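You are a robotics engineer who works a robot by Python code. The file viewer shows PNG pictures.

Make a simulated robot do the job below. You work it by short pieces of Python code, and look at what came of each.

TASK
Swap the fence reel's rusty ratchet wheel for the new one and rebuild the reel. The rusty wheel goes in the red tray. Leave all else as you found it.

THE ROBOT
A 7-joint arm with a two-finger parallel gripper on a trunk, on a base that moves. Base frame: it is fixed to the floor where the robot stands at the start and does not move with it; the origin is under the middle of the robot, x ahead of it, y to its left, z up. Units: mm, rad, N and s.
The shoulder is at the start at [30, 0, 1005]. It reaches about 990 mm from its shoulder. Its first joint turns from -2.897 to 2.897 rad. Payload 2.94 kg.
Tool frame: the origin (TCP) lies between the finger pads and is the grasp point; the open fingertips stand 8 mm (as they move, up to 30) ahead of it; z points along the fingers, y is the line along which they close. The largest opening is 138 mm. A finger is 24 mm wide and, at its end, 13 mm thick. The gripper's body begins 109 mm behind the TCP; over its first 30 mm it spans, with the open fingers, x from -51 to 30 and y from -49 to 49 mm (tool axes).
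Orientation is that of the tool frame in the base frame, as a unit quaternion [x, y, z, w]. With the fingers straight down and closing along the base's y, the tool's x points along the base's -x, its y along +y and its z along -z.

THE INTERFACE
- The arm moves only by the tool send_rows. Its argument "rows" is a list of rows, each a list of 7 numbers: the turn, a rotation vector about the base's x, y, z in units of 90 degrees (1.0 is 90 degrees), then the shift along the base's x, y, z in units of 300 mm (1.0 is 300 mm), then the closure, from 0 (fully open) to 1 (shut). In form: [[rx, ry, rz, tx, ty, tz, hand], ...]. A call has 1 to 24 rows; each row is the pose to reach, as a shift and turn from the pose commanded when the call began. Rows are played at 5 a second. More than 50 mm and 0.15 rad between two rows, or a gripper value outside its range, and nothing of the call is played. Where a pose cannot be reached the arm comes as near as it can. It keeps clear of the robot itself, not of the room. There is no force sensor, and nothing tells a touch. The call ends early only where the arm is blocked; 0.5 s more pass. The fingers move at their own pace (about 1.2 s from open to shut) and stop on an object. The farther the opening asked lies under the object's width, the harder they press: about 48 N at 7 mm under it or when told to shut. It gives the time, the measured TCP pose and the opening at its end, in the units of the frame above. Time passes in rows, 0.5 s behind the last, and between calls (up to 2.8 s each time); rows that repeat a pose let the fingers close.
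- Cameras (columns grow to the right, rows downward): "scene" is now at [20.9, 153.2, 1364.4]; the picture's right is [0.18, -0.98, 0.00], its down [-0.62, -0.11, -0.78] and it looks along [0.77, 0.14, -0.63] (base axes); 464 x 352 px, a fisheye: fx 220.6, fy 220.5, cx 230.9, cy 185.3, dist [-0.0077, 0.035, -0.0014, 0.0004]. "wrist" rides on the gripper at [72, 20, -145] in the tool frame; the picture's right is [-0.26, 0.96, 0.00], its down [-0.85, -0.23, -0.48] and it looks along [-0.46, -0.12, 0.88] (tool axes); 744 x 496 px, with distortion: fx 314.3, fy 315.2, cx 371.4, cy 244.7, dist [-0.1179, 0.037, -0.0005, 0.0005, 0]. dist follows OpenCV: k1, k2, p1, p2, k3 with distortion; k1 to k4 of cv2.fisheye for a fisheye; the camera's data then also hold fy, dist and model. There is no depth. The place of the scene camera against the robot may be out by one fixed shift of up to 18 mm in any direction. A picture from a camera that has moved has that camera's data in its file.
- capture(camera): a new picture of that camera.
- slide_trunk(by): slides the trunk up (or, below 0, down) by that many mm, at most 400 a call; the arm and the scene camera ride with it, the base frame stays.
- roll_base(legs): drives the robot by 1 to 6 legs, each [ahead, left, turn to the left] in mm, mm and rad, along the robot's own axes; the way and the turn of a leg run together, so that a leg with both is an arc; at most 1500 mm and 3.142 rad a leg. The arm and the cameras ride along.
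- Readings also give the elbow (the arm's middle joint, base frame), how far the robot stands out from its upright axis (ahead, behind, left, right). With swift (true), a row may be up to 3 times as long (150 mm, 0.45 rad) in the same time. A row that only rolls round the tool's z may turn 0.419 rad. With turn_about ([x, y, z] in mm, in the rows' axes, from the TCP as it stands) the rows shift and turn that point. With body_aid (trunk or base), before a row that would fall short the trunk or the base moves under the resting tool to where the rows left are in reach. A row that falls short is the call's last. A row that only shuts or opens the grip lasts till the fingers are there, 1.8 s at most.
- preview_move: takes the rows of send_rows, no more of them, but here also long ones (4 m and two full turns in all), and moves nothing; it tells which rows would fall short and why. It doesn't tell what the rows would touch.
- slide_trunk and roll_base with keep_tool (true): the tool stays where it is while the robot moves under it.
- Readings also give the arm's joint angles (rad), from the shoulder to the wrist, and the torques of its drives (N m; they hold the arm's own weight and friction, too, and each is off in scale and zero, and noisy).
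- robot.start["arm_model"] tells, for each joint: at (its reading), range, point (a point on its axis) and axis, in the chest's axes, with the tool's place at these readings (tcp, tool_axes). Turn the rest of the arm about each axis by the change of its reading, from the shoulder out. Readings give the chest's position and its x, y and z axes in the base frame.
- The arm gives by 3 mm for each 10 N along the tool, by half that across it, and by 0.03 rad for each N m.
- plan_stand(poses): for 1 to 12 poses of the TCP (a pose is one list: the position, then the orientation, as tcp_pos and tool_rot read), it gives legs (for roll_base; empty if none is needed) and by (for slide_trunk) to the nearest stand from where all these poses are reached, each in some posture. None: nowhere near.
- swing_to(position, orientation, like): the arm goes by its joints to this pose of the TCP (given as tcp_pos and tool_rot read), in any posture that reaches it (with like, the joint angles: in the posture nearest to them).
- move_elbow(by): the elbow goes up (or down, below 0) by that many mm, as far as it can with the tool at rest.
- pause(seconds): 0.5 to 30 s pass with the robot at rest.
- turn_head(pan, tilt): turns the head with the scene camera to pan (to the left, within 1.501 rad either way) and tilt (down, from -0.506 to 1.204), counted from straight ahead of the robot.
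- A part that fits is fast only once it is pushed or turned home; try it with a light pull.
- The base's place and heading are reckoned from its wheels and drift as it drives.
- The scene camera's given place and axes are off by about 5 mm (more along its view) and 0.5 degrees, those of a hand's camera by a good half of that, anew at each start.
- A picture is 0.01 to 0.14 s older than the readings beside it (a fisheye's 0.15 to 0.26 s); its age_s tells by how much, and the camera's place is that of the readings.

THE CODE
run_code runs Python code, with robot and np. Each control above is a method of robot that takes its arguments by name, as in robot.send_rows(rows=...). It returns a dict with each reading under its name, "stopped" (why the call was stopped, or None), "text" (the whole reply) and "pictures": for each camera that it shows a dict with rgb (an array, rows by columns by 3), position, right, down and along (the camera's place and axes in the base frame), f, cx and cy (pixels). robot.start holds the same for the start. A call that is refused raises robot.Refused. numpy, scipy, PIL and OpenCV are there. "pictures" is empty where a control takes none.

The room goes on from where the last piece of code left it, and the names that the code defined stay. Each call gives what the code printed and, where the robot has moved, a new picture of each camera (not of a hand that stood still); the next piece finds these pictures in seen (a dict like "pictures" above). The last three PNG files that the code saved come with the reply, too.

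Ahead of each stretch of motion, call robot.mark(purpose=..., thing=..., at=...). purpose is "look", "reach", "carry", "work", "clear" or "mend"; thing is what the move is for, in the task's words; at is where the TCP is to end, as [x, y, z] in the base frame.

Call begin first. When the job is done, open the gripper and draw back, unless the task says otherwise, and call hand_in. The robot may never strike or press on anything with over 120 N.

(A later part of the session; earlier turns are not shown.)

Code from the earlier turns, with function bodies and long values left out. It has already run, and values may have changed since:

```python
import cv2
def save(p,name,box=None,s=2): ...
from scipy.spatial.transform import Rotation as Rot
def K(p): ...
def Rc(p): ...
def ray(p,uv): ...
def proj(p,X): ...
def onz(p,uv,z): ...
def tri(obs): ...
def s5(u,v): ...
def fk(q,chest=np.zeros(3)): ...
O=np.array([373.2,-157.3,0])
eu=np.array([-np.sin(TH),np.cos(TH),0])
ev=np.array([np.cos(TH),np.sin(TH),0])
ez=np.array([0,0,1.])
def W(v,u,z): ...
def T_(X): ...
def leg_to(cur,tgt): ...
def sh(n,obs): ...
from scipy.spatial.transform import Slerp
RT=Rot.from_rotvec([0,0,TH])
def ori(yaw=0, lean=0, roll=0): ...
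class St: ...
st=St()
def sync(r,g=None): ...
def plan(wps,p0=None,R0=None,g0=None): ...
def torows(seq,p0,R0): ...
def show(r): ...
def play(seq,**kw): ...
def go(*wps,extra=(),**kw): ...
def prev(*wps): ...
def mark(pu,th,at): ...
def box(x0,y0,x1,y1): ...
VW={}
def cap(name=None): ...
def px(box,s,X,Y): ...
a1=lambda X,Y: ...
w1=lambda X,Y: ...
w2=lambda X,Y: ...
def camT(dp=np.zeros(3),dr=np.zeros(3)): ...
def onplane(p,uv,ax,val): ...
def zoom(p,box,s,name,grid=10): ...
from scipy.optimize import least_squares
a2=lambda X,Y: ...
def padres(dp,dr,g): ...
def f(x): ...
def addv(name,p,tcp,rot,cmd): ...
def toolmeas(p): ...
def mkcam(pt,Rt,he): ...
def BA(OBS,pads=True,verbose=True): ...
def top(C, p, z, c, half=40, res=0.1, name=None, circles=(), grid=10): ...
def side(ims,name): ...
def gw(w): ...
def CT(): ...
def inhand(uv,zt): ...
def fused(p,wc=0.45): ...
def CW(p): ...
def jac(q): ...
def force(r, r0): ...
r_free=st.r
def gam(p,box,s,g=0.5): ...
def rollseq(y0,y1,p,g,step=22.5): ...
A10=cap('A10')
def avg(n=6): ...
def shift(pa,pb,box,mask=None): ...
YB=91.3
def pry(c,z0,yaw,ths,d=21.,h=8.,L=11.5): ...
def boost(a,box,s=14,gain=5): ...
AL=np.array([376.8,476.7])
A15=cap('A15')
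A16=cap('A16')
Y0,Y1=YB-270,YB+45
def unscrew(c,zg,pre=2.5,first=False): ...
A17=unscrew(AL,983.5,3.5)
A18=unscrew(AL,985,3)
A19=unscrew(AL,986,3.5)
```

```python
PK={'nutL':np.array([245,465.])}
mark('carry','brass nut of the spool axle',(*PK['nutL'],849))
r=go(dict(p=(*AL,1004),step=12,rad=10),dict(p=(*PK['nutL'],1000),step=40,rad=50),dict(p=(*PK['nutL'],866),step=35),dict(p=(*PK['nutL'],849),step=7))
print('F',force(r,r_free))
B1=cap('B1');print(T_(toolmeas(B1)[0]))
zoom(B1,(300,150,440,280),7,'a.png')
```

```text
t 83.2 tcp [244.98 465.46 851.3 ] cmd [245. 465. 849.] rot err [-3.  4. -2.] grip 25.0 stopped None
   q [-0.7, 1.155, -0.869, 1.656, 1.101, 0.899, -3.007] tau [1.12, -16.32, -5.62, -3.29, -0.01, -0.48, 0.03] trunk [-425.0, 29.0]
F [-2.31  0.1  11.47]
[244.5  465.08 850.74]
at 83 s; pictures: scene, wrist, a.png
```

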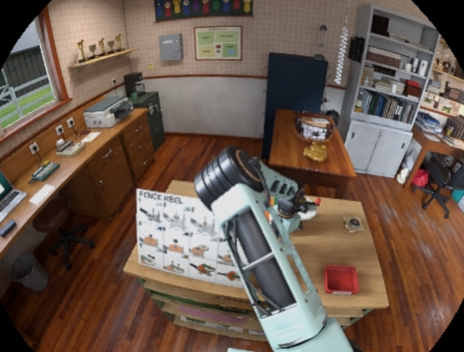

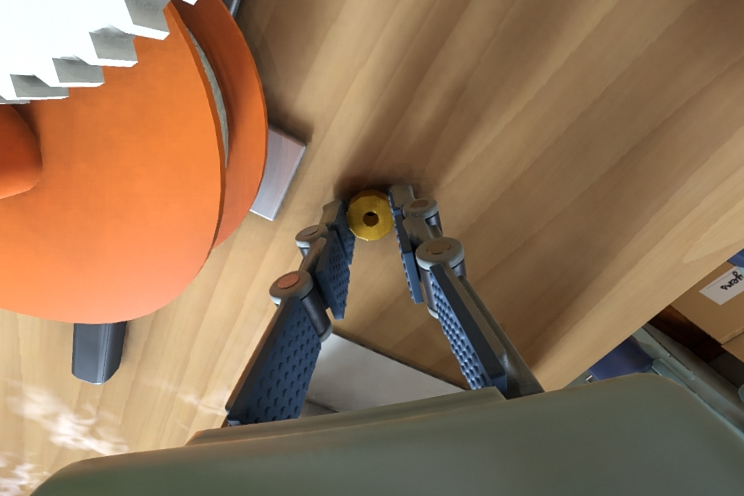

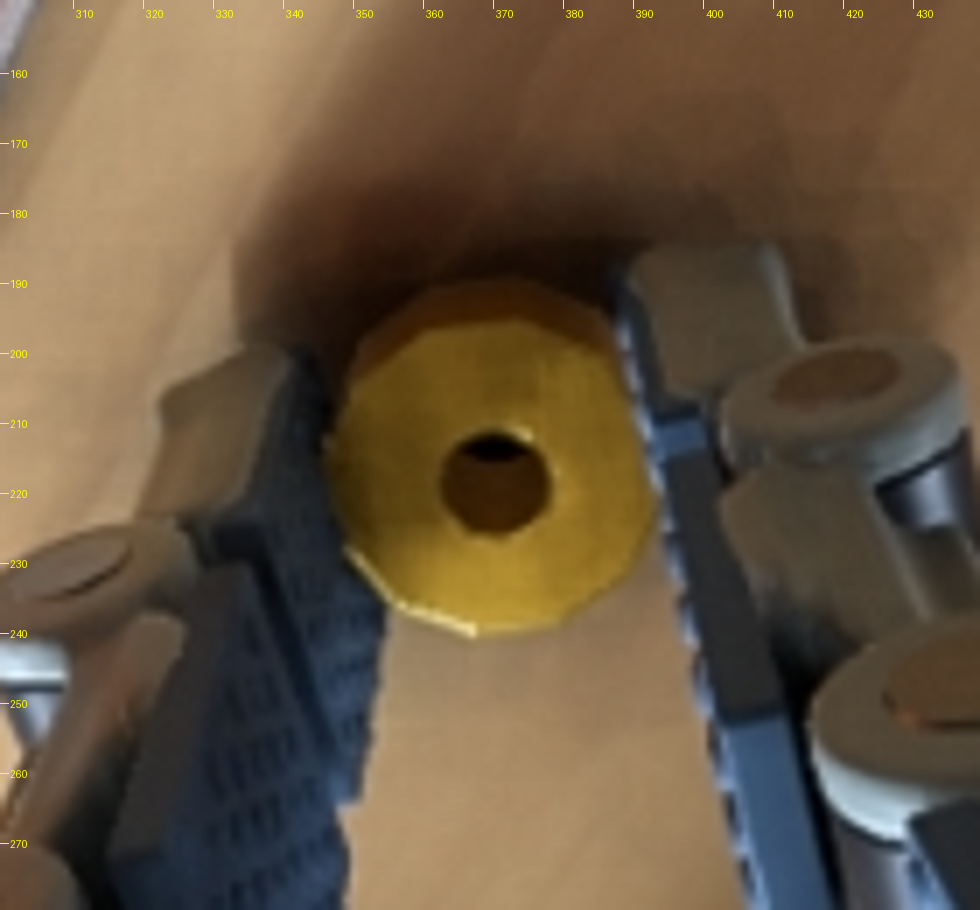

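```python
def circ(p,c0,z,r0,C=None,sign=0,chan=None,span=(0,360),dr=3.0,res=0.1,n=72,show_=False):
    """fit a circle to colour edges on plane z around c0 (bench v,u)"""
    C=C or CW(p);a=cv2.GaussianBlur(p['rgb'].astype('f4'),(0,0),0.6)
    from scipy.ndimage import map_coordinates,gaussian_filter1d
    c=np.array(c0,float)
    for it in range(3):
        th=np.radians(np.linspace(span[0],span[1],n,endpoint=False)) if np.ndim(span)==1 else np.concatenate([np.radians(np.arange(s0,s1,4.)) for s0,s1 in span])
        rr=np.arange(r0-dr,r0+dr,res)
        pts=c+np.stack([np.cos(th),np.sin(th)],-1)[:,None]*rr[None,:,None]
        X=O+pts[...,:1]*ev+pts[...,1:]*eu+z*ez;uv=proj(C,X.reshape(-1,3)).reshape(len(th),len(rr),2)
        I=np.stack([map_coordinates(a[...,k],[uv[...,1],uv[...,0]],order=1,mode='nearest') for k in range(3)],-1)
        if chan is None: G=np.linalg.norm(gaussian_filter1d(I,3,axis=1,order=1),axis=-1)
        else: G=-gaussian_filter1d(I@np.array(chan,float),3,axis=1,order=1)
        k=G.argmax(1);P_=pts[np.arange(len(th)),k]
        s=least_squares(lambda x:np.linalg.norm(P_-x[:2],axis=1)-x[2],[*c,r0],loss='cauchy',f_scale=0.25)
        c=s.x[:2];r0=s.x[2];dr=min(dr,2.0)
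    return c,r0,np.median(np.abs(s.fun))
for nm in ['A15','A16']: print(nm,circ(VW[nm],(379.5,387),978.1,13.3,chan=[1,0,-1]))
for nm,p in (('A17',A17),('A18',A18),('A19',A19)): print(nm,circ(p,(379.5,387),978.1,13.3,chan=[1,0,-1]))
X,e=tri([(CW(A10),np.array((642,260.))),(CW(A15),np.array((674,153.)))]);print('knob',T_(X),e)
side([top(CW(A15),A15,z,(381,355),(30,55),0.2,circles=[(380,387,13.6)]) for z in (951,963,998)],'a.png')
```

```text
A15 (array([379.99, 387.22]), np.float64(13.37171684773494), np.float64(0.09895740044741608))
A16 (array([380.28, 387.94]), np.float64(13.267571349974343), np.float64(0.10189551252202467))
A17 (array([380.1 , 386.86]), np.float64(13.440308315958593), np.float64(0.1046265183129691))
A18 (array([380.09, 387.64]), np.float64(13.37392625153777), np.float64(0.10201802803657145))
A19 (array([379.38, 387.32]), np.float64(13.292602302278949), np.float64(0.10225818187107283))
knob [385.57 330.61 987.09] [array([ 0.3, -1.2]), array([0.1, 1.4])]
at 83 s; pictures: a.png
```

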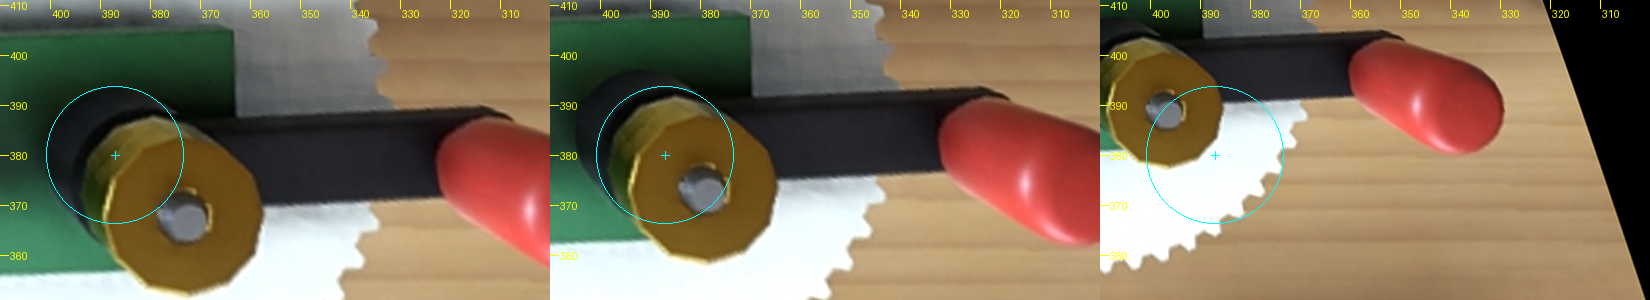

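```python
import inspect
src=inspect.getsource(plan) if False else None
RMAX=[0.135]
def plan(wps,p0=None,R0=None,g0=None,rmax=0.135):
    p=st.p if p0 is None else p0;R=st.R if R0 is None else R0;g=st.g if g0 is None else g0
    Ps=[p];Rs=[R];Gs=[g];Ss=[];rads=[0]
    for w in wps:
        Ps.append(W(*w['p']) if 'p' in w else Ps[-1]);Rs.append(w.get('R',Rs[-1]));Gs.append(w.get('g',Gs[-1]));Ss.append(w.get('step',44));rads.append(w.get('rad',0))
    n=len(wps);L=[np.linalg.norm(Ps[i+1]-Ps[i]) for i in range(n)]
    sl=Slerp(np.arange(n+1),Rot.concatenate(Rs))
    s=np.linspace(0,n,400*n+1);i=np.minimum(s.astype(int),n-1);f=s-i
    Pa=np.array(Ps);X=Pa[i]+(Pa[i+1]-Pa[i])*f[:,None]
    for k in range(1,n):
        if rads[k]>0 and L[k-1]>1e-6 and L[k]>1e-6:
            a=min(rads[k]/L[k-1],0.5 if (k>1 and rads[k-1]>0) else 0.9);b=min(rads[k]/L[k],0.5 if (k<n-1 and rads[k+1]>0) else 0.9)
            m=(s>k-a)&(s<k+b);t=np.where(s[m]<k,(s[m]-(k-a))/a/2,0.5+(s[m]-k)/b/2)[:,None]
            A=Pa[k]+(Pa[k-1]-Pa[k])*a;B_=Pa[k]+(Pa[k+1]-Pa[k])*b
            X[m]=(1-t)**2*A+2*t*(1-t)*Pa[k]+t**2*B_
    RR=sl(s);G=np.interp(s,np.arange(n+1),Gs)
    dp=np.linalg.norm(np.diff(X,axis=0),axis=1);dr=(RR[1:]*RR[:-1].inv()).magnitude()
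    dt=np.maximum(np.maximum(dp/np.array(Ss)[i[:-1]],dr/rmax),1e-7)
    t=np.r_[0,np.cumsum(dt)];Tt=t[-1];e=min(1.0,Tt/2)
    tt=np.where(t<e/2,np.sqrt(2*e*t),np.where(t>Tt-e/2,Tt+e-np.sqrt(2*e*np.maximum(Tt-t,0)),t+e/2))
    N=max(1,int(np.ceil(tt[-1]-1e-6)));q=np.interp(np.arange(1,N+1)*tt[-1]/N,tt,s)
    out=[(np.array([np.interp(x,s,X[:,c]) for c in range(3)]),sl([min(x,n)])[0],float(np.interp(x,s,G))) for x in q]
    out[-1]=(Ps[-1],Rs[-1],float(Gs[-1]))
    return out
def cont(seq,*wps,**kw): return seq+plan(list(wps),*seq[-1],**kw)
def grip(seq,g,n=1):
    p,R,_=seq[-1] if seq else (st.p,st.R,st.g)
    return seq+[(p,R,g)]*n
def dump(seq):
    for p,R,g in seq:
        M=(RT.inv()*R).as_matrix();print(T_(p),'yaw %.0f'%np.degrees(np.arctan2(-M[1,0],-M[0,0])),'g %.2f'%g)
AR=np.array([379.9,387.3])
mark('clear','brass nut of the spool axle',(*PK['nutL'],900))
seq=grip([],gw(36))
seq=cont(seq,dict(p=(*PK['nutL'],875),step=14),dict(p=(*PK['nutL'],930),R=ori(125),step=40,rad=0),dict(p=(255,455,1025),R=ori(80),step=44,rad=50),dict(p=(*AR,1030),R=ori(-20),step=44))
dump(seq)
```

```text
[245. 465. 849.] yaw 136 g 0.73
[245.   465.   855.46] yaw 136 g 0.73
[245.   465.   868.91] yaw 136 g 0.73
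[245.  465.  894.8] yaw 132 g 0.73
[245.04 464.96 930.42] yaw 125 g 0.73
[246.7  463.3  946.12] yaw 117 g 0.73
[248.35 461.65 961.81] yaw 110 g 0.73
[250.02 459.99 977.48] yaw 102 g 0.73
[252.89 457.76 991.68] yaw 95 g 0.73
[ 257.7   454.58 1003.47] yaw 88 g 0.73
[ 264.47  450.47 1012.86] yaw 80 g 0.73
[ 270.14  447.17 1017.84] yaw 73 g 0.73
[ 276.61  443.49 1021.68] yaw 65 g 0.73
[ 283.94  439.4  1024.46] yaw 58 g 0.73
[ 292.14  434.89 1026.17] yaw 50 g 0.73
[ 301.17  429.97 1026.85] yaw 43 g 0.73
[ 310.46  424.94 1027.22] yaw 36 g 0.73
[ 319.74  419.91 1027.59] yaw 28 g 0.73
[ 329.03  414.88 1027.96] yaw 21 g 0.73
[ 338.31  409.84 1028.34] yaw 13 g 0.73
[ 347.59  404.81 1028.71] yaw 6 g 0.73
[ 356.88  399.78 1029.08] yaw -2 g 0.73
[ 366.16  394.75 1029.45] yaw -9 g 0.73
[ 375.44  389.72 1029.82] yaw -16 g 0.73
[ 379.9  387.3 1030. ] yaw -20 g 0.73
at 83 s; pictures: none, as the robot has not moved
```

```python
r=play(grip([],gw(36)))
mark('reach','brass nut on the crank axle',(*AR,996.3))
seq=plan([dict(p=(*PK['nutL'],875),step=14),dict(p=(*PK['nutL'],940),R=ori(115),step=40),dict(p=(255,455,1030),R=ori(60),step=44,rad=50),dict(p=(330,415,1032),R=ori(-40),step=44),dict(p=(*AR,1030),R=ori(-130),step=44,rad=12),dict(p=(*AR,1012),R=ori(-155.6),step=15)],rmax=0.36)
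print(len(seq));print(robot.preview_move(rows=torows(seq,st.p,st.R))['text'])
r=play(seq,swift=True)
B2=cap('B2');print(T_(toolmeas(B2)[0]),circ(B2,AR,978.1,13.3,chan=[1,0,-1]))
zoom(B2,(300,130,560,280),5,'a.png')
```

```text
t 84.0 tcp [244.86 465.53 850.5 ] cmd [245. 465. 849.] rot err [-2.  1. -2.] grip 36.8 stopped None
   q [-0.698, 1.155, -0.866, 1.658, 1.105, 0.895, -3.011] tau [0.7, -17.74, -6.7, -3.71, -0.08, -0.26, -0.01] trunk [-425.0, 29.0]
18
would fall short: row 12, 13, 14, 15, 16, 17, 18 (row 12: joint 7 at its end (1 is at the shoulder); short by 5.0 mm and 1.815 rad; another posture of the arm reaches the last pose; with body_aid the robot looks for a place from which the rows are in reach)
t 88.1 tcp [ 380.44  388.14 1013.1 ] cmd [ 379.9  387.3 1012. ] rot err [-0.  4. -1.] grip 36.8 stopped None
   q [-0.431, 1.372, -1.447, 0.949, 1.335, 1.592, 2.211] tau [0.36, -21.73, -7.31, -2.12, -0.16, -0.19, -0.01] trunk [-425.0, 29.0]
[ 379.66  388.64 1012.43] (array([379.34, 387.97]), np.float64(13.33397027566346), np.float64(0.1501192173137662))
at 88 s; pictures: scene, wrist, a.png
```

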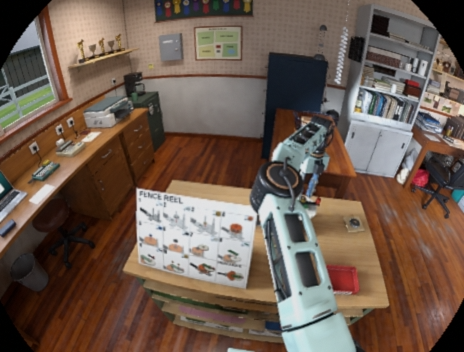

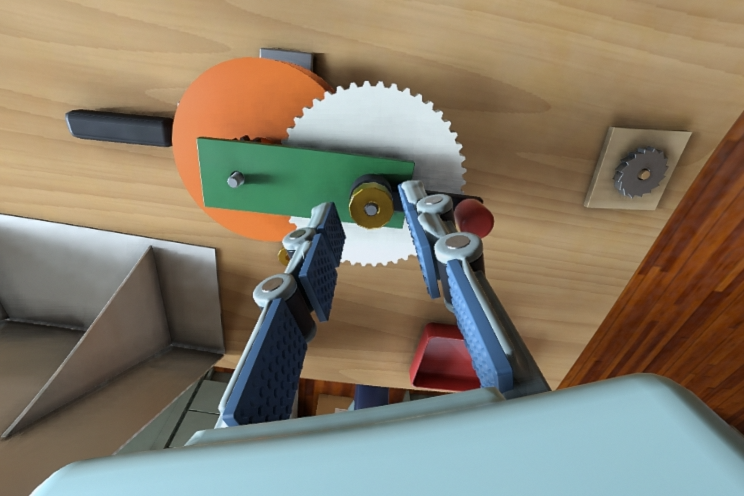

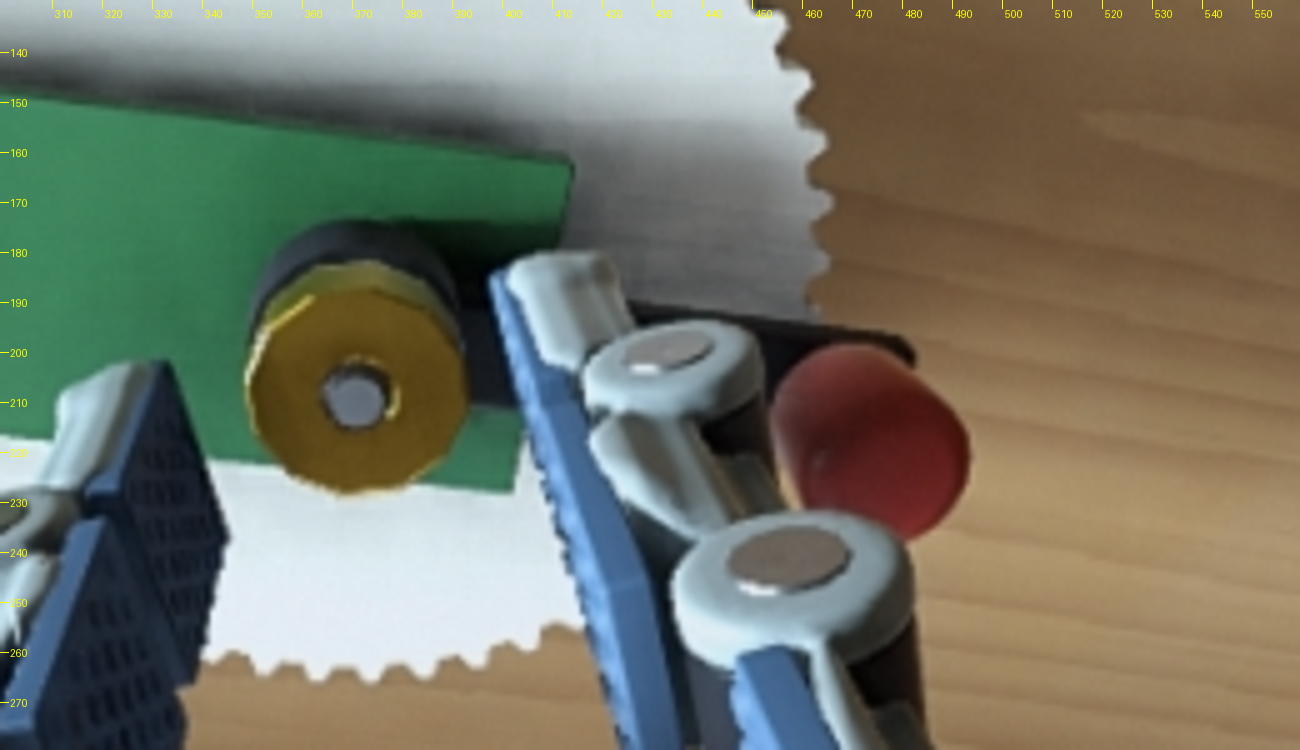

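```python
def torows(seq,p0,R0):
    rows=[];last=np.zeros(3)
    for p,R,g in seq:
        v=(R*R0.inv()).as_rotvec();a=np.linalg.norm(v)
        if a>1e-6:
            v2=v*(a-2*np.pi)/a
            if np.linalg.norm(v2-last)<np.linalg.norm(v-last): v=v2
        last=v;rows.append([*map(float,v/(np.pi/2)),*map(float,(p-p0)/300),float(np.clip(g,0,1))])
    return rows
def rel(p,c,z):
    """offset of the bench point (c,z), as fitted with CW(p), from the commanded TCP, given that the tool stands where it was commanded"""
    pt,Rt=fused(p);return Rt.inv().apply(W(*c,z)-pt)
c,_,_=circ(B2,AR,978.1,13.3,chan=[1,0,-1]);print(rel(B2,c,978.1))
AR=np.array([379.7,387.3])
mark('work','brass nut on the crank axle',(*AR,996.3))
seq=plan([dict(p=(*AR,996.0),step=8)]);seq=grip(seq,1.0,2)
p2=W(*AR,996.8);seq+=[(p2,st.R,1.0)]+rollseq(-155.6,137,p2,1.0)
r=play(seq);B3=cap('B3');print('F',force(r,r_free),T_(toolmeas(B3)[0]))
side([zoom(B3,(320,170,420,280),7,None)],'a.png')
```

```text
[-0.32 -0.12 34.14]
t 93.4 tcp [379.12 388.58 997.8 ] cmd [379.7 387.3 996.8] rot err [ 2. -1.  3.] grip 24.9 stopped None
   q [-0.374, 1.21, -1.042, 0.972, 0.967, 1.381, -2.833] tau [0.88, -21.9, -6.24, -4.83, -0.09, -0.25, 0.0] trunk [-425.0, 29.0]
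F [-0.99 -0.82 -0.51] [379.59 388.3  997.72]
at 93 s; pictures: scene, wrist, a.png
```

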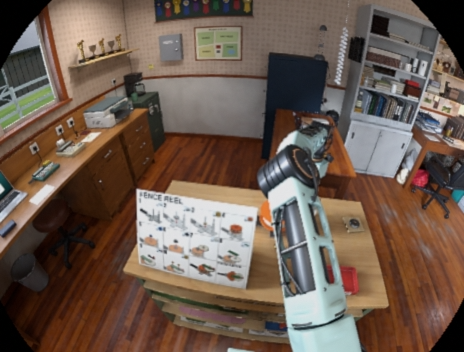

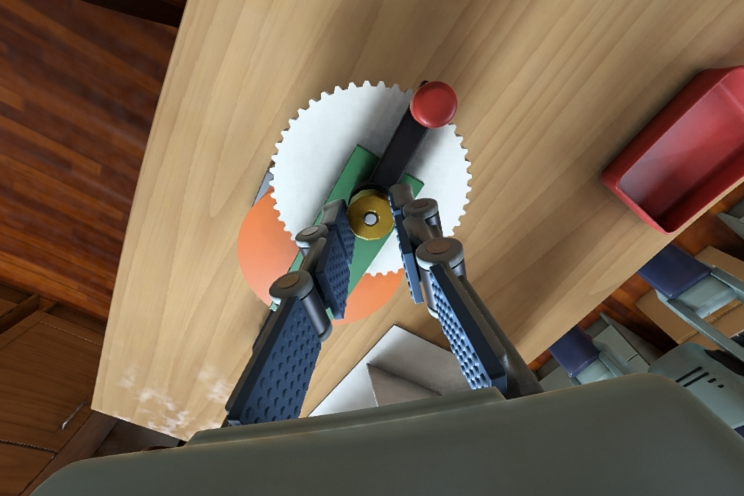

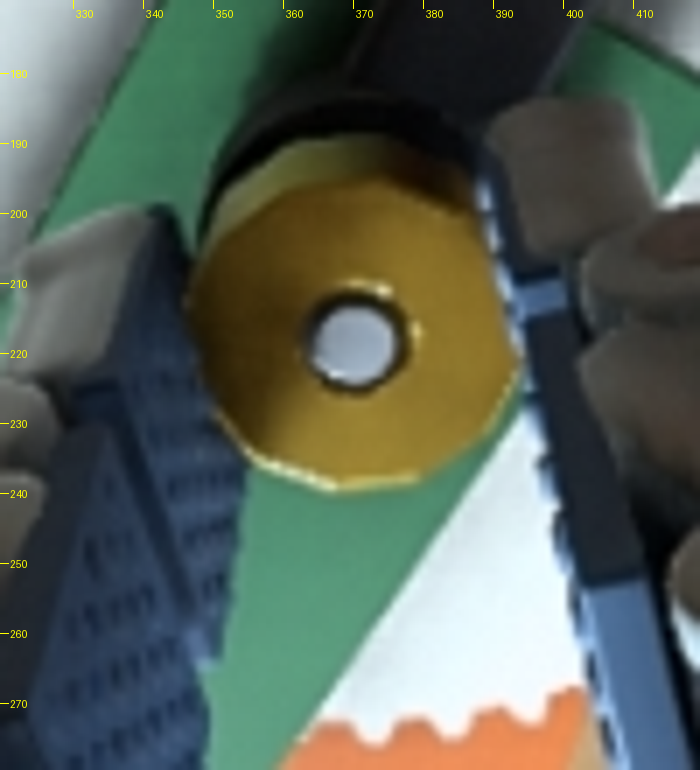

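```python
Y0,Y1=-178,137
rB3=st.r;turns=0.81
def stroke_off(c,zg,pre,gopen=gw(35)):
    p1=W(*c,zg);p2=W(*c,zg+pre)
    play([(st.p,st.R,gopen),(p1,st.R,gopen)]+rollseq(Y1,Y0,p1,gopen)+[(p1,ori(Y0),1.0),(p1,ori(Y0),1.0)])
    r=play([(p2,st.R,1.0)]+rollseq(Y0,Y1,p2,1.0));return r
mark('work','brass nut on the crank axle',(*AR,1003))
ims=[]
for k in range(4):
    zg=978.1+1.25*turns+17.3
    r=stroke_off(AR,zg,0.7 if k<3 else 2.6);turns+=0.875
    p=cap();F=force(r,rB3);print('turns',turns,'F',F,T_(toolmeas(p)[0]))
    ims.append(zoom(p,(340,185,400,250),7,None))
    if r['grip_width']<23 or abs(F[0])>8 or abs(F[1])>8: break
B4=p;side(ims,'a.png')
```

```text
t 98.3 tcp [380.75 388.11 995.4 ] cmd [379.7  387.3  996.41] rot err [2. 4. 4.] grip 24.9 stopped None
   q [-0.442, 1.407, -1.461, 0.974, 1.372, 1.574, 2.585] tau [-0.05, -21.07, -7.31, -2.59, 0.27, -0.03, 0.03] trunk [-425.0, 29.0]
t 101.9 tcp [380.41 388.75 998.5 ] cmd [379.7  387.3  997.11] rot err [3. 1. 5.] grip 24.9 stopped None
   q [-0.377, 1.211, -1.054, 0.972, 0.977, 1.389, -2.836] tau [2.23, -21.94, -6.89, -4.6, -0.55, -0.48, 0.03] trunk [-425.0, 29.0]
turns 1.685 F [-0.1   1.9  -0.22] [380.1  388.44 998.21]
t 106.8 tcp [380.22 388.2  998.8 ] cmd [379.7  387.3  997.51] rot err [ 2. -0. -0.] grip 24.9 stopped None
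   q [-0.442, 1.403, -1.461, 0.974, 1.37, 1.578, 2.587] tau [1.03, -21.42, -7.82, -1.83, -0.08, -0.23, 0.05] trunk [-425.0, 29.0]
t 110.4 tcp [379.47 388.35 998.8 ] cmd [379.7  387.3  998.21] rot err [-0. -0. -1.] grip 24.9 stopped None
   q [-0.377, 1.213, -1.059, 0.972, 0.981, 1.391, -2.833] tau [1.09, -19.98, -6.17, -4.32, -0.43, -0.28, 0.02] trunk [-425.0, 29.0]
turns 2.56 F [0.3  0.74 2.65] [379.6  387.96 998.86]
t 115.3 tcp [379.58 387.86 998.9 ] cmd [379.7 387.3 998.6] rot err [0. 0. 4.] grip 24.9 stopped None
   q [-0.442, 1.401, -1.464, 0.972, 1.372, 1.58, 2.585] tau [0.18, -21.34, -7.36, -2.44, 0.06, -0.08, 0.02] trunk [-425.0, 29.0]
t 118.9 tcp [ 380.05  387.55 1000.3 ] cmd [379.7 387.3 999.3] rot err [3. 1. 3.] grip 24.9 stopped None
   q [-0.379, 1.216, -1.066, 0.967, 0.988, 1.396, -2.836] tau [0.06, -20.65, -5.43, -4.49, -0.15, -0.21, 0.02] trunk [-425.0, 29.0]
turns 3.435 F [ 0.21 -0.69  2.11] [ 379.46  388.08 1000.22]
t 123.8 tcp [ 379.52  387.64 1000.3 ] cmd [379.7  387.3  999.69] rot err [-2.  2. -4.] grip 24.9 stopped None
   q [-0.442, 1.407, -1.471, 0.97, 1.377, 1.585, 2.592] tau [0.22, -21.16, -7.68, -2.35, -0.06, -0.15, -0.01] trunk [-425.0, 29.0]
t 127.5 tcp [ 379.32  387.6  1003.  ] cmd [ 379.7   387.3  1002.29] rot err [1. 2. 1.] grip 24.9 stopped None
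   q [-0.38, 1.21, -1.068, 0.969, 0.983, 1.401, -2.831] tau [0.57, -22.32, -6.65, -4.94, -0.15, -0.36, 0.1] trunk [-425.0, 29.0]
turns 4.3100000000000005 F [-0.24 -0.01 -0.72] [ 379.78  387.68 1002.62]
at 127 s; pictures: scene, wrist, a.png
```

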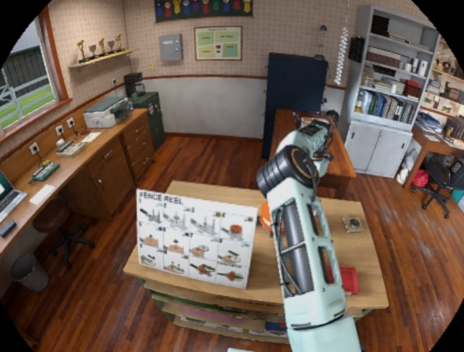

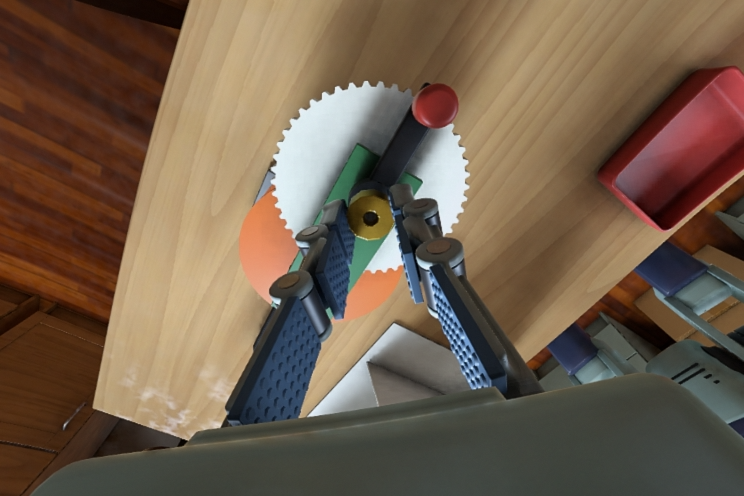

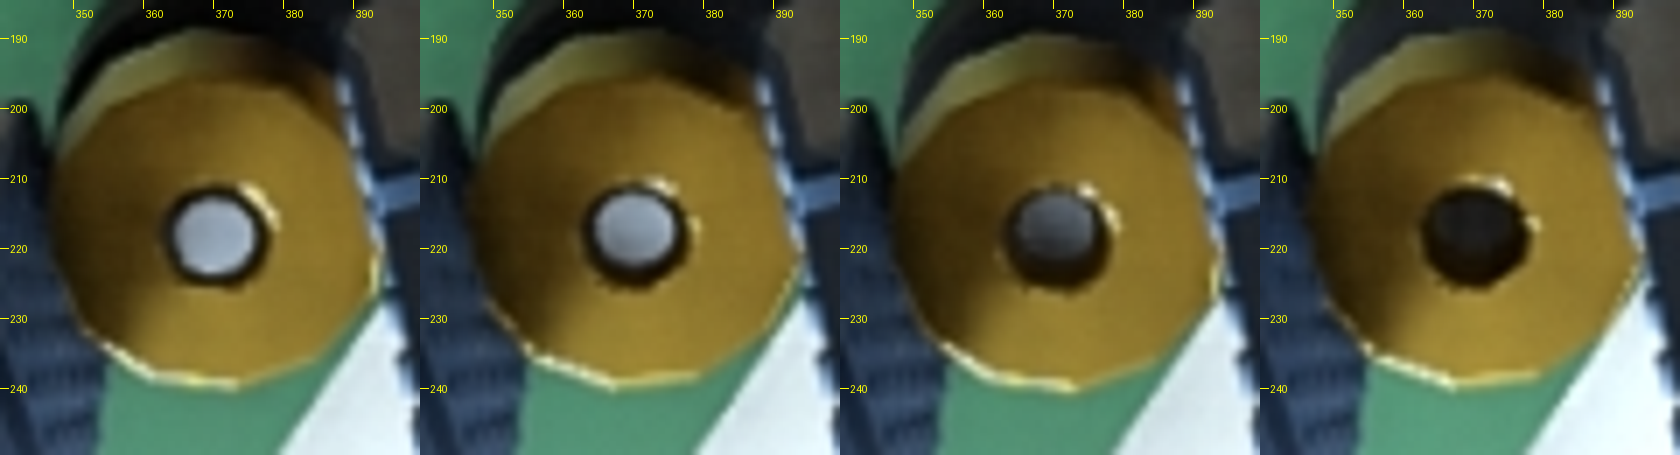

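```python
mark('work','brass nut on the crank axle',(*AR,1005.3))
r=go(dict(p=(*AR,1005.3),step=3));F=force(r,rB3);B5=cap('B5');print(F,T_(toolmeas(B5)[0]))
print('crank shift',shift(B4,B5,(380,120,430,185)),'nut',shift(B4,B5,(355,192,386,244)))
```

```text
t 128.1 tcp [ 379.85  388.02 1005.9 ] cmd [ 379.7  387.3 1005.3] rot err [-3.  4. -1.] grip 24.9 stopped None
   q [-0.38, 1.208, -1.07, 0.965, 0.979, 1.403, -2.826] tau [0.85, -21.34, -6.61, -5.53, -0.15, -0.11, 0.04] trunk [-425.0, 29.0]
[ 0.18 -0.02  0.16] [ 379.56  388.09 1005.46]
crank shift [-0.66 -1.03] nut [-0.07 -0.05]
at 128 s; pictures: scene, wrist
```

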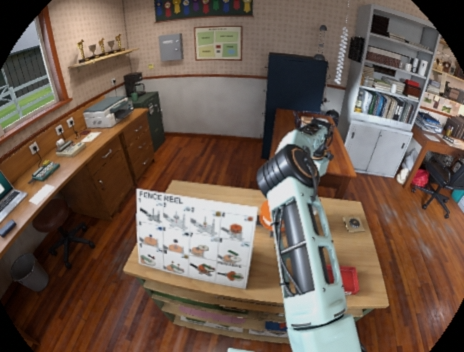

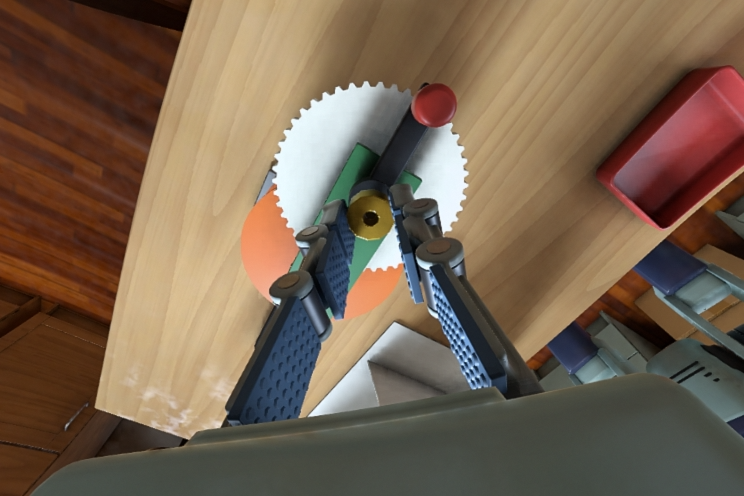

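```python
PK['nutR']=np.array([245,410.]);YB=92.0;R92=ori(YB)
ZP=849.7
mark('carry','brass nut of the crank axle',(*PK['nutR'],ZP))
seq=plan([dict(p=(*AR,1024),step=12,rad=8),dict(p=(*PK['nutR'],1015),R=ori(105),step=40,rad=50),dict(p=(*PK['nutR'],866),R=R92,step=35),dict(p=(*PK['nutR'],ZP),step=7)])
seq=grip(seq,1.0);seq=grip(seq,gw(38))
r=play(seq);B6=cap('B6');print(T_(toolmeas(B6)[0]))
mark('reach','crank of the fence reel',(*AR,981.3))
r=go(dict(p=(*PK['nutR'],872),step=14),dict(p=(*PK['nutR'],1030),step=44,rad=50),dict(p=(*AR,1026),step=40,rad=12,g=gw(42)),dict(p=(*AR,1012),step=14))
B7=cap('B7');print(T_(toolmeas(B7)[0]))
zoom(B7,(300,60,440,280),5,'a.png')
zoom(B6,(300,150,440,280),5,'b.png')
```

```text
t 131.3 tcp [245.15 410.6  850.9 ] cmd [245.  410.  849.7] rot err [0. 0. 2.] grip 38.8 stopped None
   q [-0.686, 1.271, -1.031, 1.667, 1.278, 1.028, -2.419] tau [0.37, -16.85, -7.77, -3.18, -0.13, -0.17, 0.06] trunk [-425.0, 29.0]
[244.89 409.78 849.89]
t 134.0 tcp [ 378.93  386.09 1011.  ] cmd [ 379.7  387.3 1012. ] rot err [ 3. -0. -0.] grip 42.4 stopped None
   q [-0.401, 1.243, -1.176, 0.963, 1.077, 1.456, -2.07] tau [0.14, -20.64, -6.57, -4.05, -0.06, -0.24, 0.0] trunk [-425.0, 29.0]
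[ 379.4   386.46 1011.27]
at 134 s; pictures: scene, wrist, a.png, b.png
```

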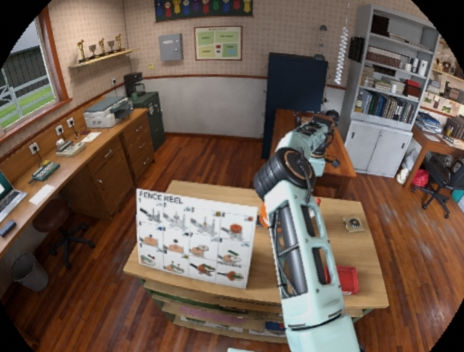

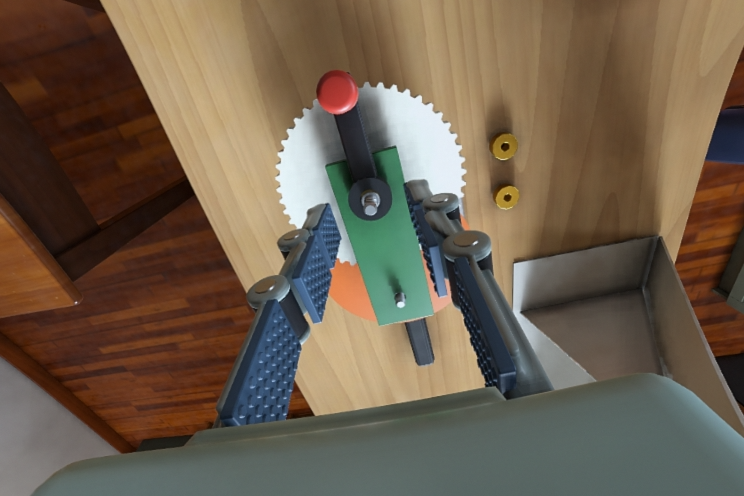

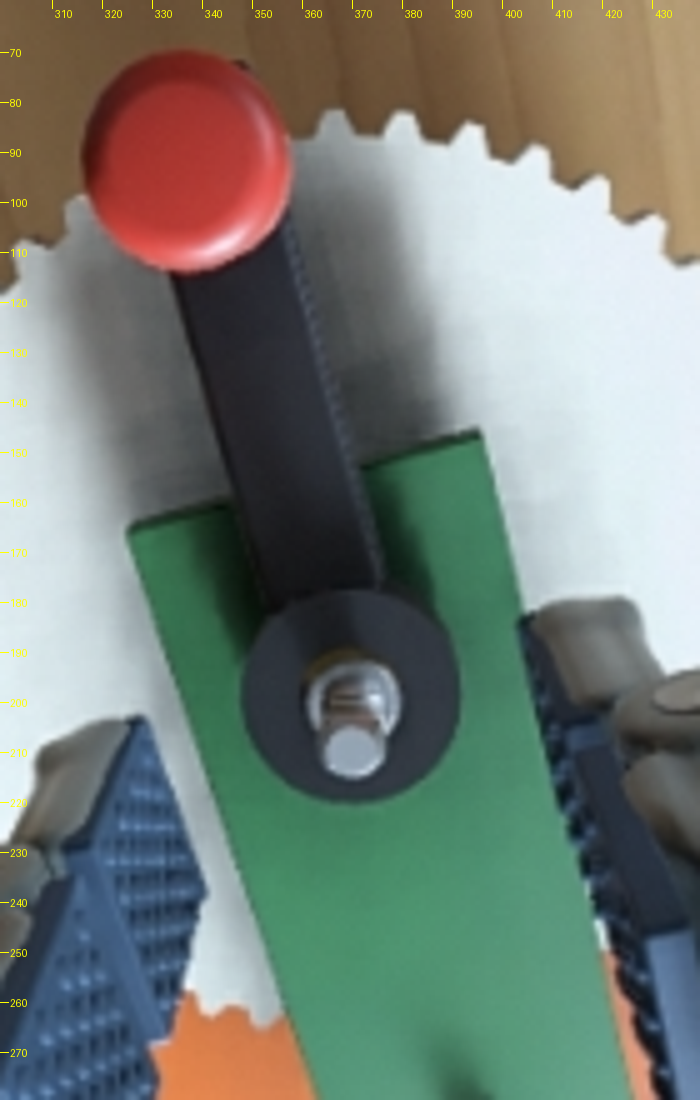

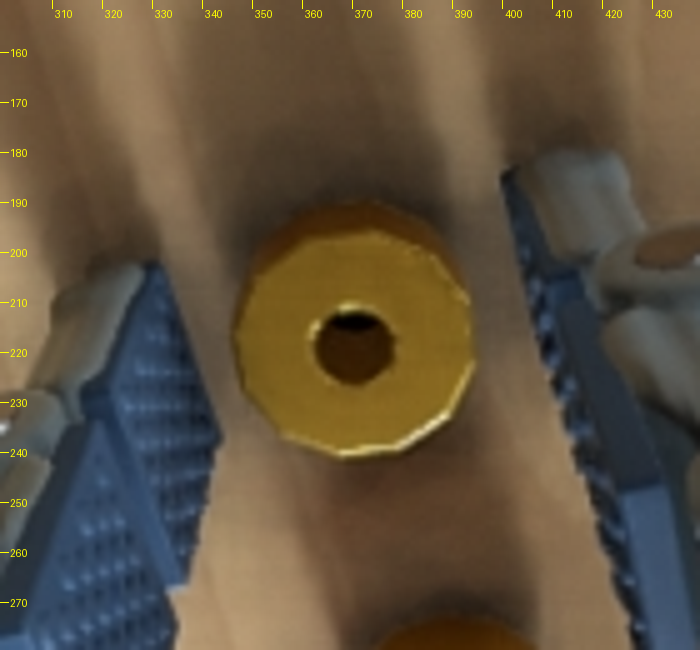

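```python
C7=CW(B7)
for z in (962,964,966): print(z,circ(B7,AR,z,14,dr=2.5,span=[(-50,230)]))
print('pinR',circ(B7,AR,979.3,3.6,dr=1.2))
print('gear',circ(B7,AR,933,67,dr=4,span=[(160,380)]))
side([top(C7,B7,951,(379,415),(35,100),0.14,circles=[(*AR,14),(*AL,4)])],'a.png')
side([top(C7,B7,933,AR,75,0.18,circles=[(*AR,69.5)]),top(CW(B2),B2,933,AR,75,0.18,circles=[(*AR,69.5)])],'b.png')
X,e=tri([(C7,np.array((370.2,209.7))),(CW(B2),np.array((370.5,209.6)))]);print(T_(X),e)
side([zoom(B7,(380,280,420,320),12,None),zoom(B2,(215,160,255,200),12,None),zoom(B7,(345,175,395,225),10,None)],'c.png')
```

```text
962 (array([380.21, 387.43]), np.float64(14.245552247165708), np.float64(0.10758124456238871))
964 (array([380.04, 386.7 ]), np.float64(14.095780961105982), np.float64(0.10603859137343541))
966 (array([379.86, 385.97]), np.float64(13.948076468578417), np.float64(0.1154464446721617))
pinR (array([380.07, 387.54]), np.float64(3.264109564409285), np.float64(0.10620783129119071))
gear (array([379.99, 387.78]), np.float64(65.86557330450265), np.float64(0.6944135285782522))
[379.54 387.64 979.51] [array([0.8, 0.6]), array([ 0.8, -0.6])]
at 134 s; pictures: a.png, b.png, c.png
```

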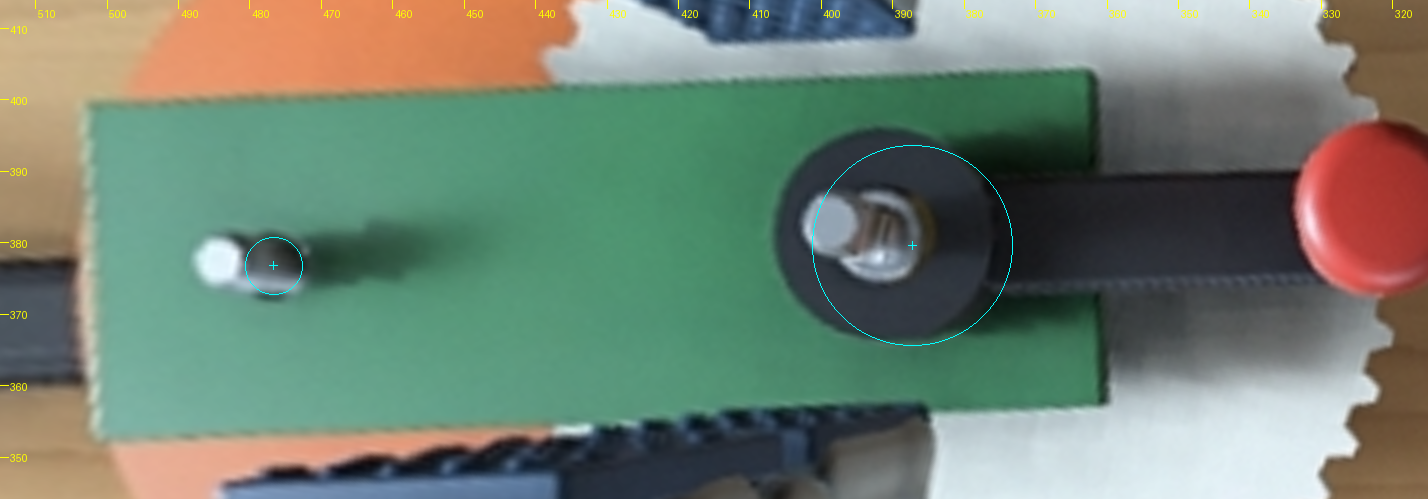

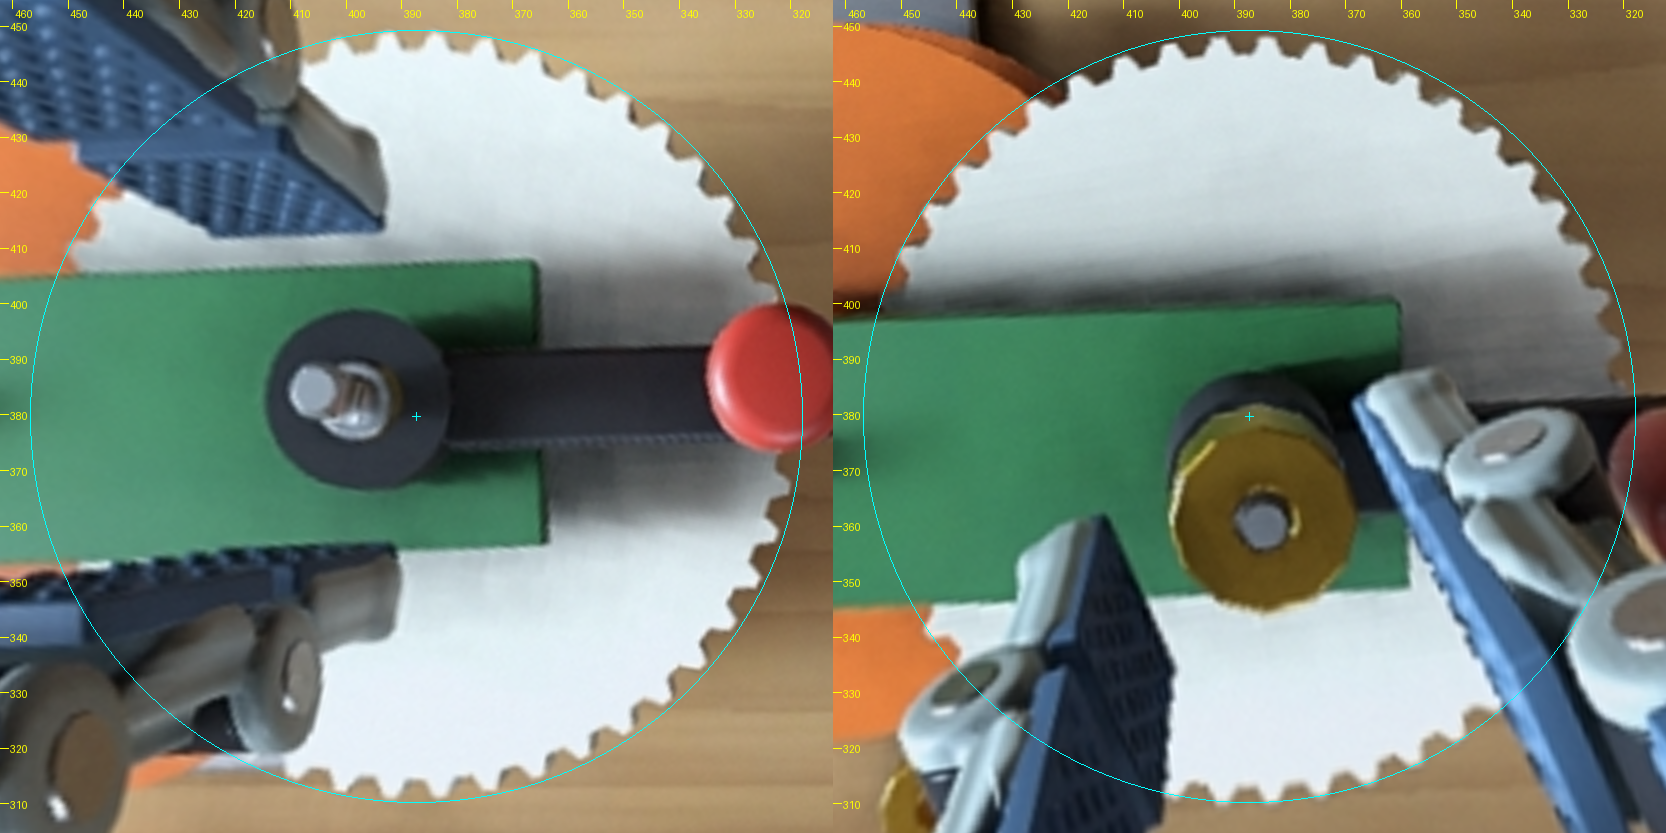

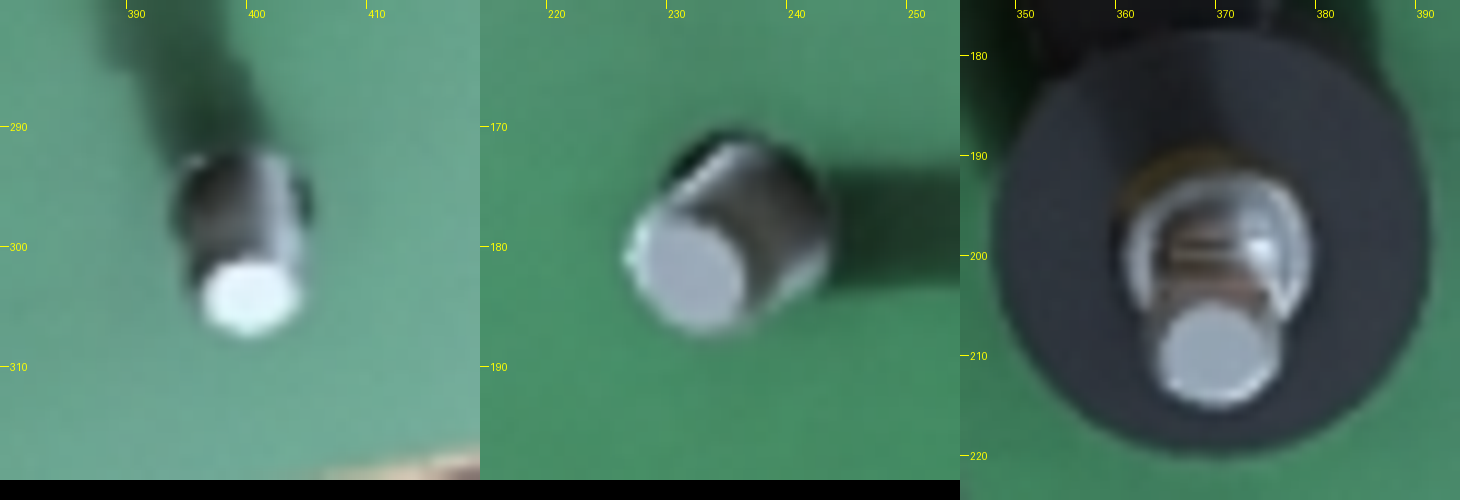

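```python
AR=np.array([379.9,387.5])
rB7=st.r
seq=plan([dict(p=(*AR,981.0),step=10)]);seq=grip(seq,1.0,2)
r=play(seq);B8=cap('B8');print(force(r,rB7))
mark('carry','crank of the fence reel',(385,255,ZP))
r=go(dict(p=(*AR,990),step=3),dict(p=(*AR,1016),step=7))
B9=cap('B9');print(force(r,rB7))
side([zoom(B8,(290,40,440,290),4,None),zoom(B9,(290,40,440,290),4,None)],'a.png')
```

```text
t 136.2 tcp [379.29 387.29 981.4 ] cmd [379.9 387.5 981. ] rot err [ 3. -0.  2.] grip 28.3 stopped None
   q [-0.401, 1.274, -1.143, 0.983, 1.084, 1.403, -2.079] tau [0.33, -21.64, -6.95, -4.83, -0.08, -0.22, 0.06] trunk [-425.0, 29.0]
[-0.12  0.04 -1.78]
t 138.2 tcp [ 380.21  387.28 1016.7 ] cmd [ 379.9  387.5 1016. ] rot err [ 3. -0.  2.] grip 28.3 stopped None
   q [-0.394, 1.225, -1.15, 0.958, 1.047, 1.452, -2.061] tau [0.74, -20.96, -6.53, -4.44, -0.2, -0.06, 0.1] trunk [-425.0, 29.0]
[ 0.6   0.36 -0.76]
at 138 s; pictures: scene, wrist, a.png
```

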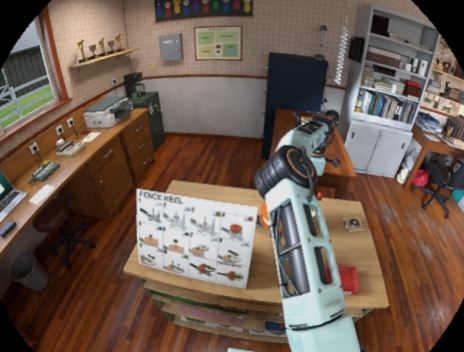

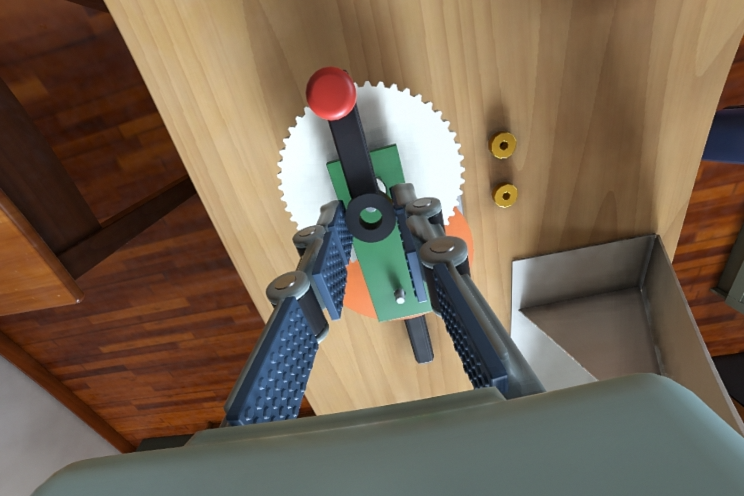

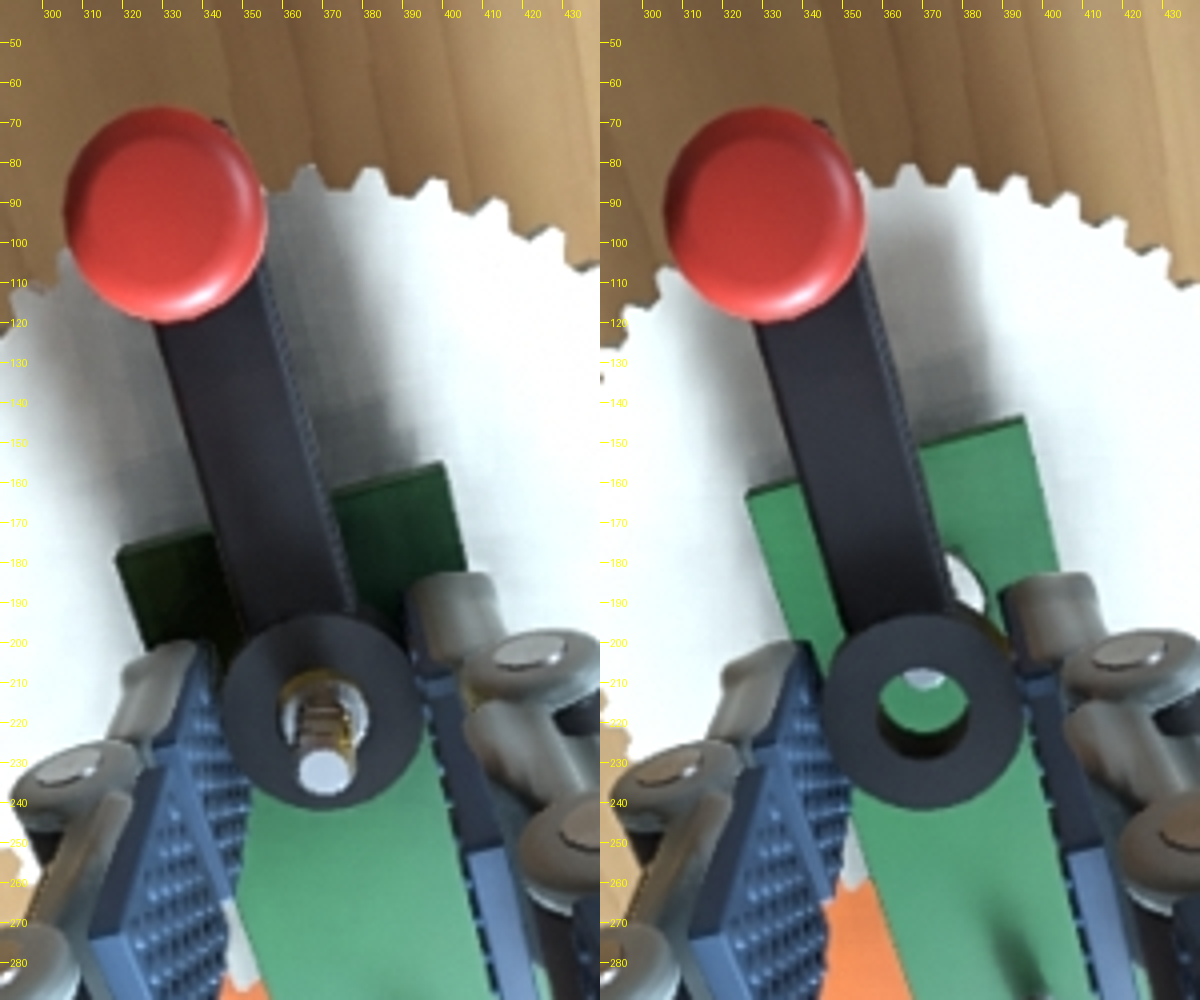

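```python
PK['crank']=np.array([380,255.]);AL=np.array([376.8,477.3]);AM_=(AL+AR)/2
seq=plan([dict(p=(*AR,1022),step=14,rad=4),dict(p=(*PK['crank'],1015),step=40,rad=35),dict(p=(*PK['crank'],866),step=35),dict(p=(*PK['crank'],ZP),step=7)])
seq=grip(seq,1.0);seq=grip(seq,gw(42))
r=play(seq);B10=cap('B10');print(T_(toolmeas(B10)[0]))
mark('reach','green bridge of the fence reel',(*AM_,972.5))
r=go(dict(p=(*PK['crank'],880),step=16),dict(p=(*PK['crank'],1030),step=44,rad=40),dict(p=(*AM_,1026),step=44,rad=14,g=gw(61)),dict(p=(*AM_,1010),step=14))
B11=cap('B11');print(T_(toolmeas(B11)[0]))
zoom(B11,(290,60,450,290),5,'a.png')
zoom(B10,(290,40,440,290),4,'b.png')
```

```text
t 141.1 tcp [380.5  254.15 850.6 ] cmd [380.  255.  849.7] rot err [-3.  0.  2.] grip 43.0 stopped None
   q [-0.115, 1.494, -1.054, 0.813, 1.143, 1.258, -2.213] tau [0.66, -22.8, -5.43, -4.32, 0.03, -0.17, -0.05] trunk [-425.0, 29.0]
[380.23 254.14 849.85]
t 143.8 tcp [ 379.26  432.77 1010.1 ] cmd [ 378.35  432.4  1010.  ] rot err [-2. -1. -0.] grip 62.1 stopped None
   q [-0.478, 1.239, -1.175, 0.977, 1.073, 1.445, -2.004] tau [0.74, -21.4, -6.53, -4.11, -0.06, -0.05, -0.02] trunk [-425.0, 29.0]
[ 378.91  432.76 1009.6 ]
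at 144 s; pictures: scene, wrist, a.png, b.png
```

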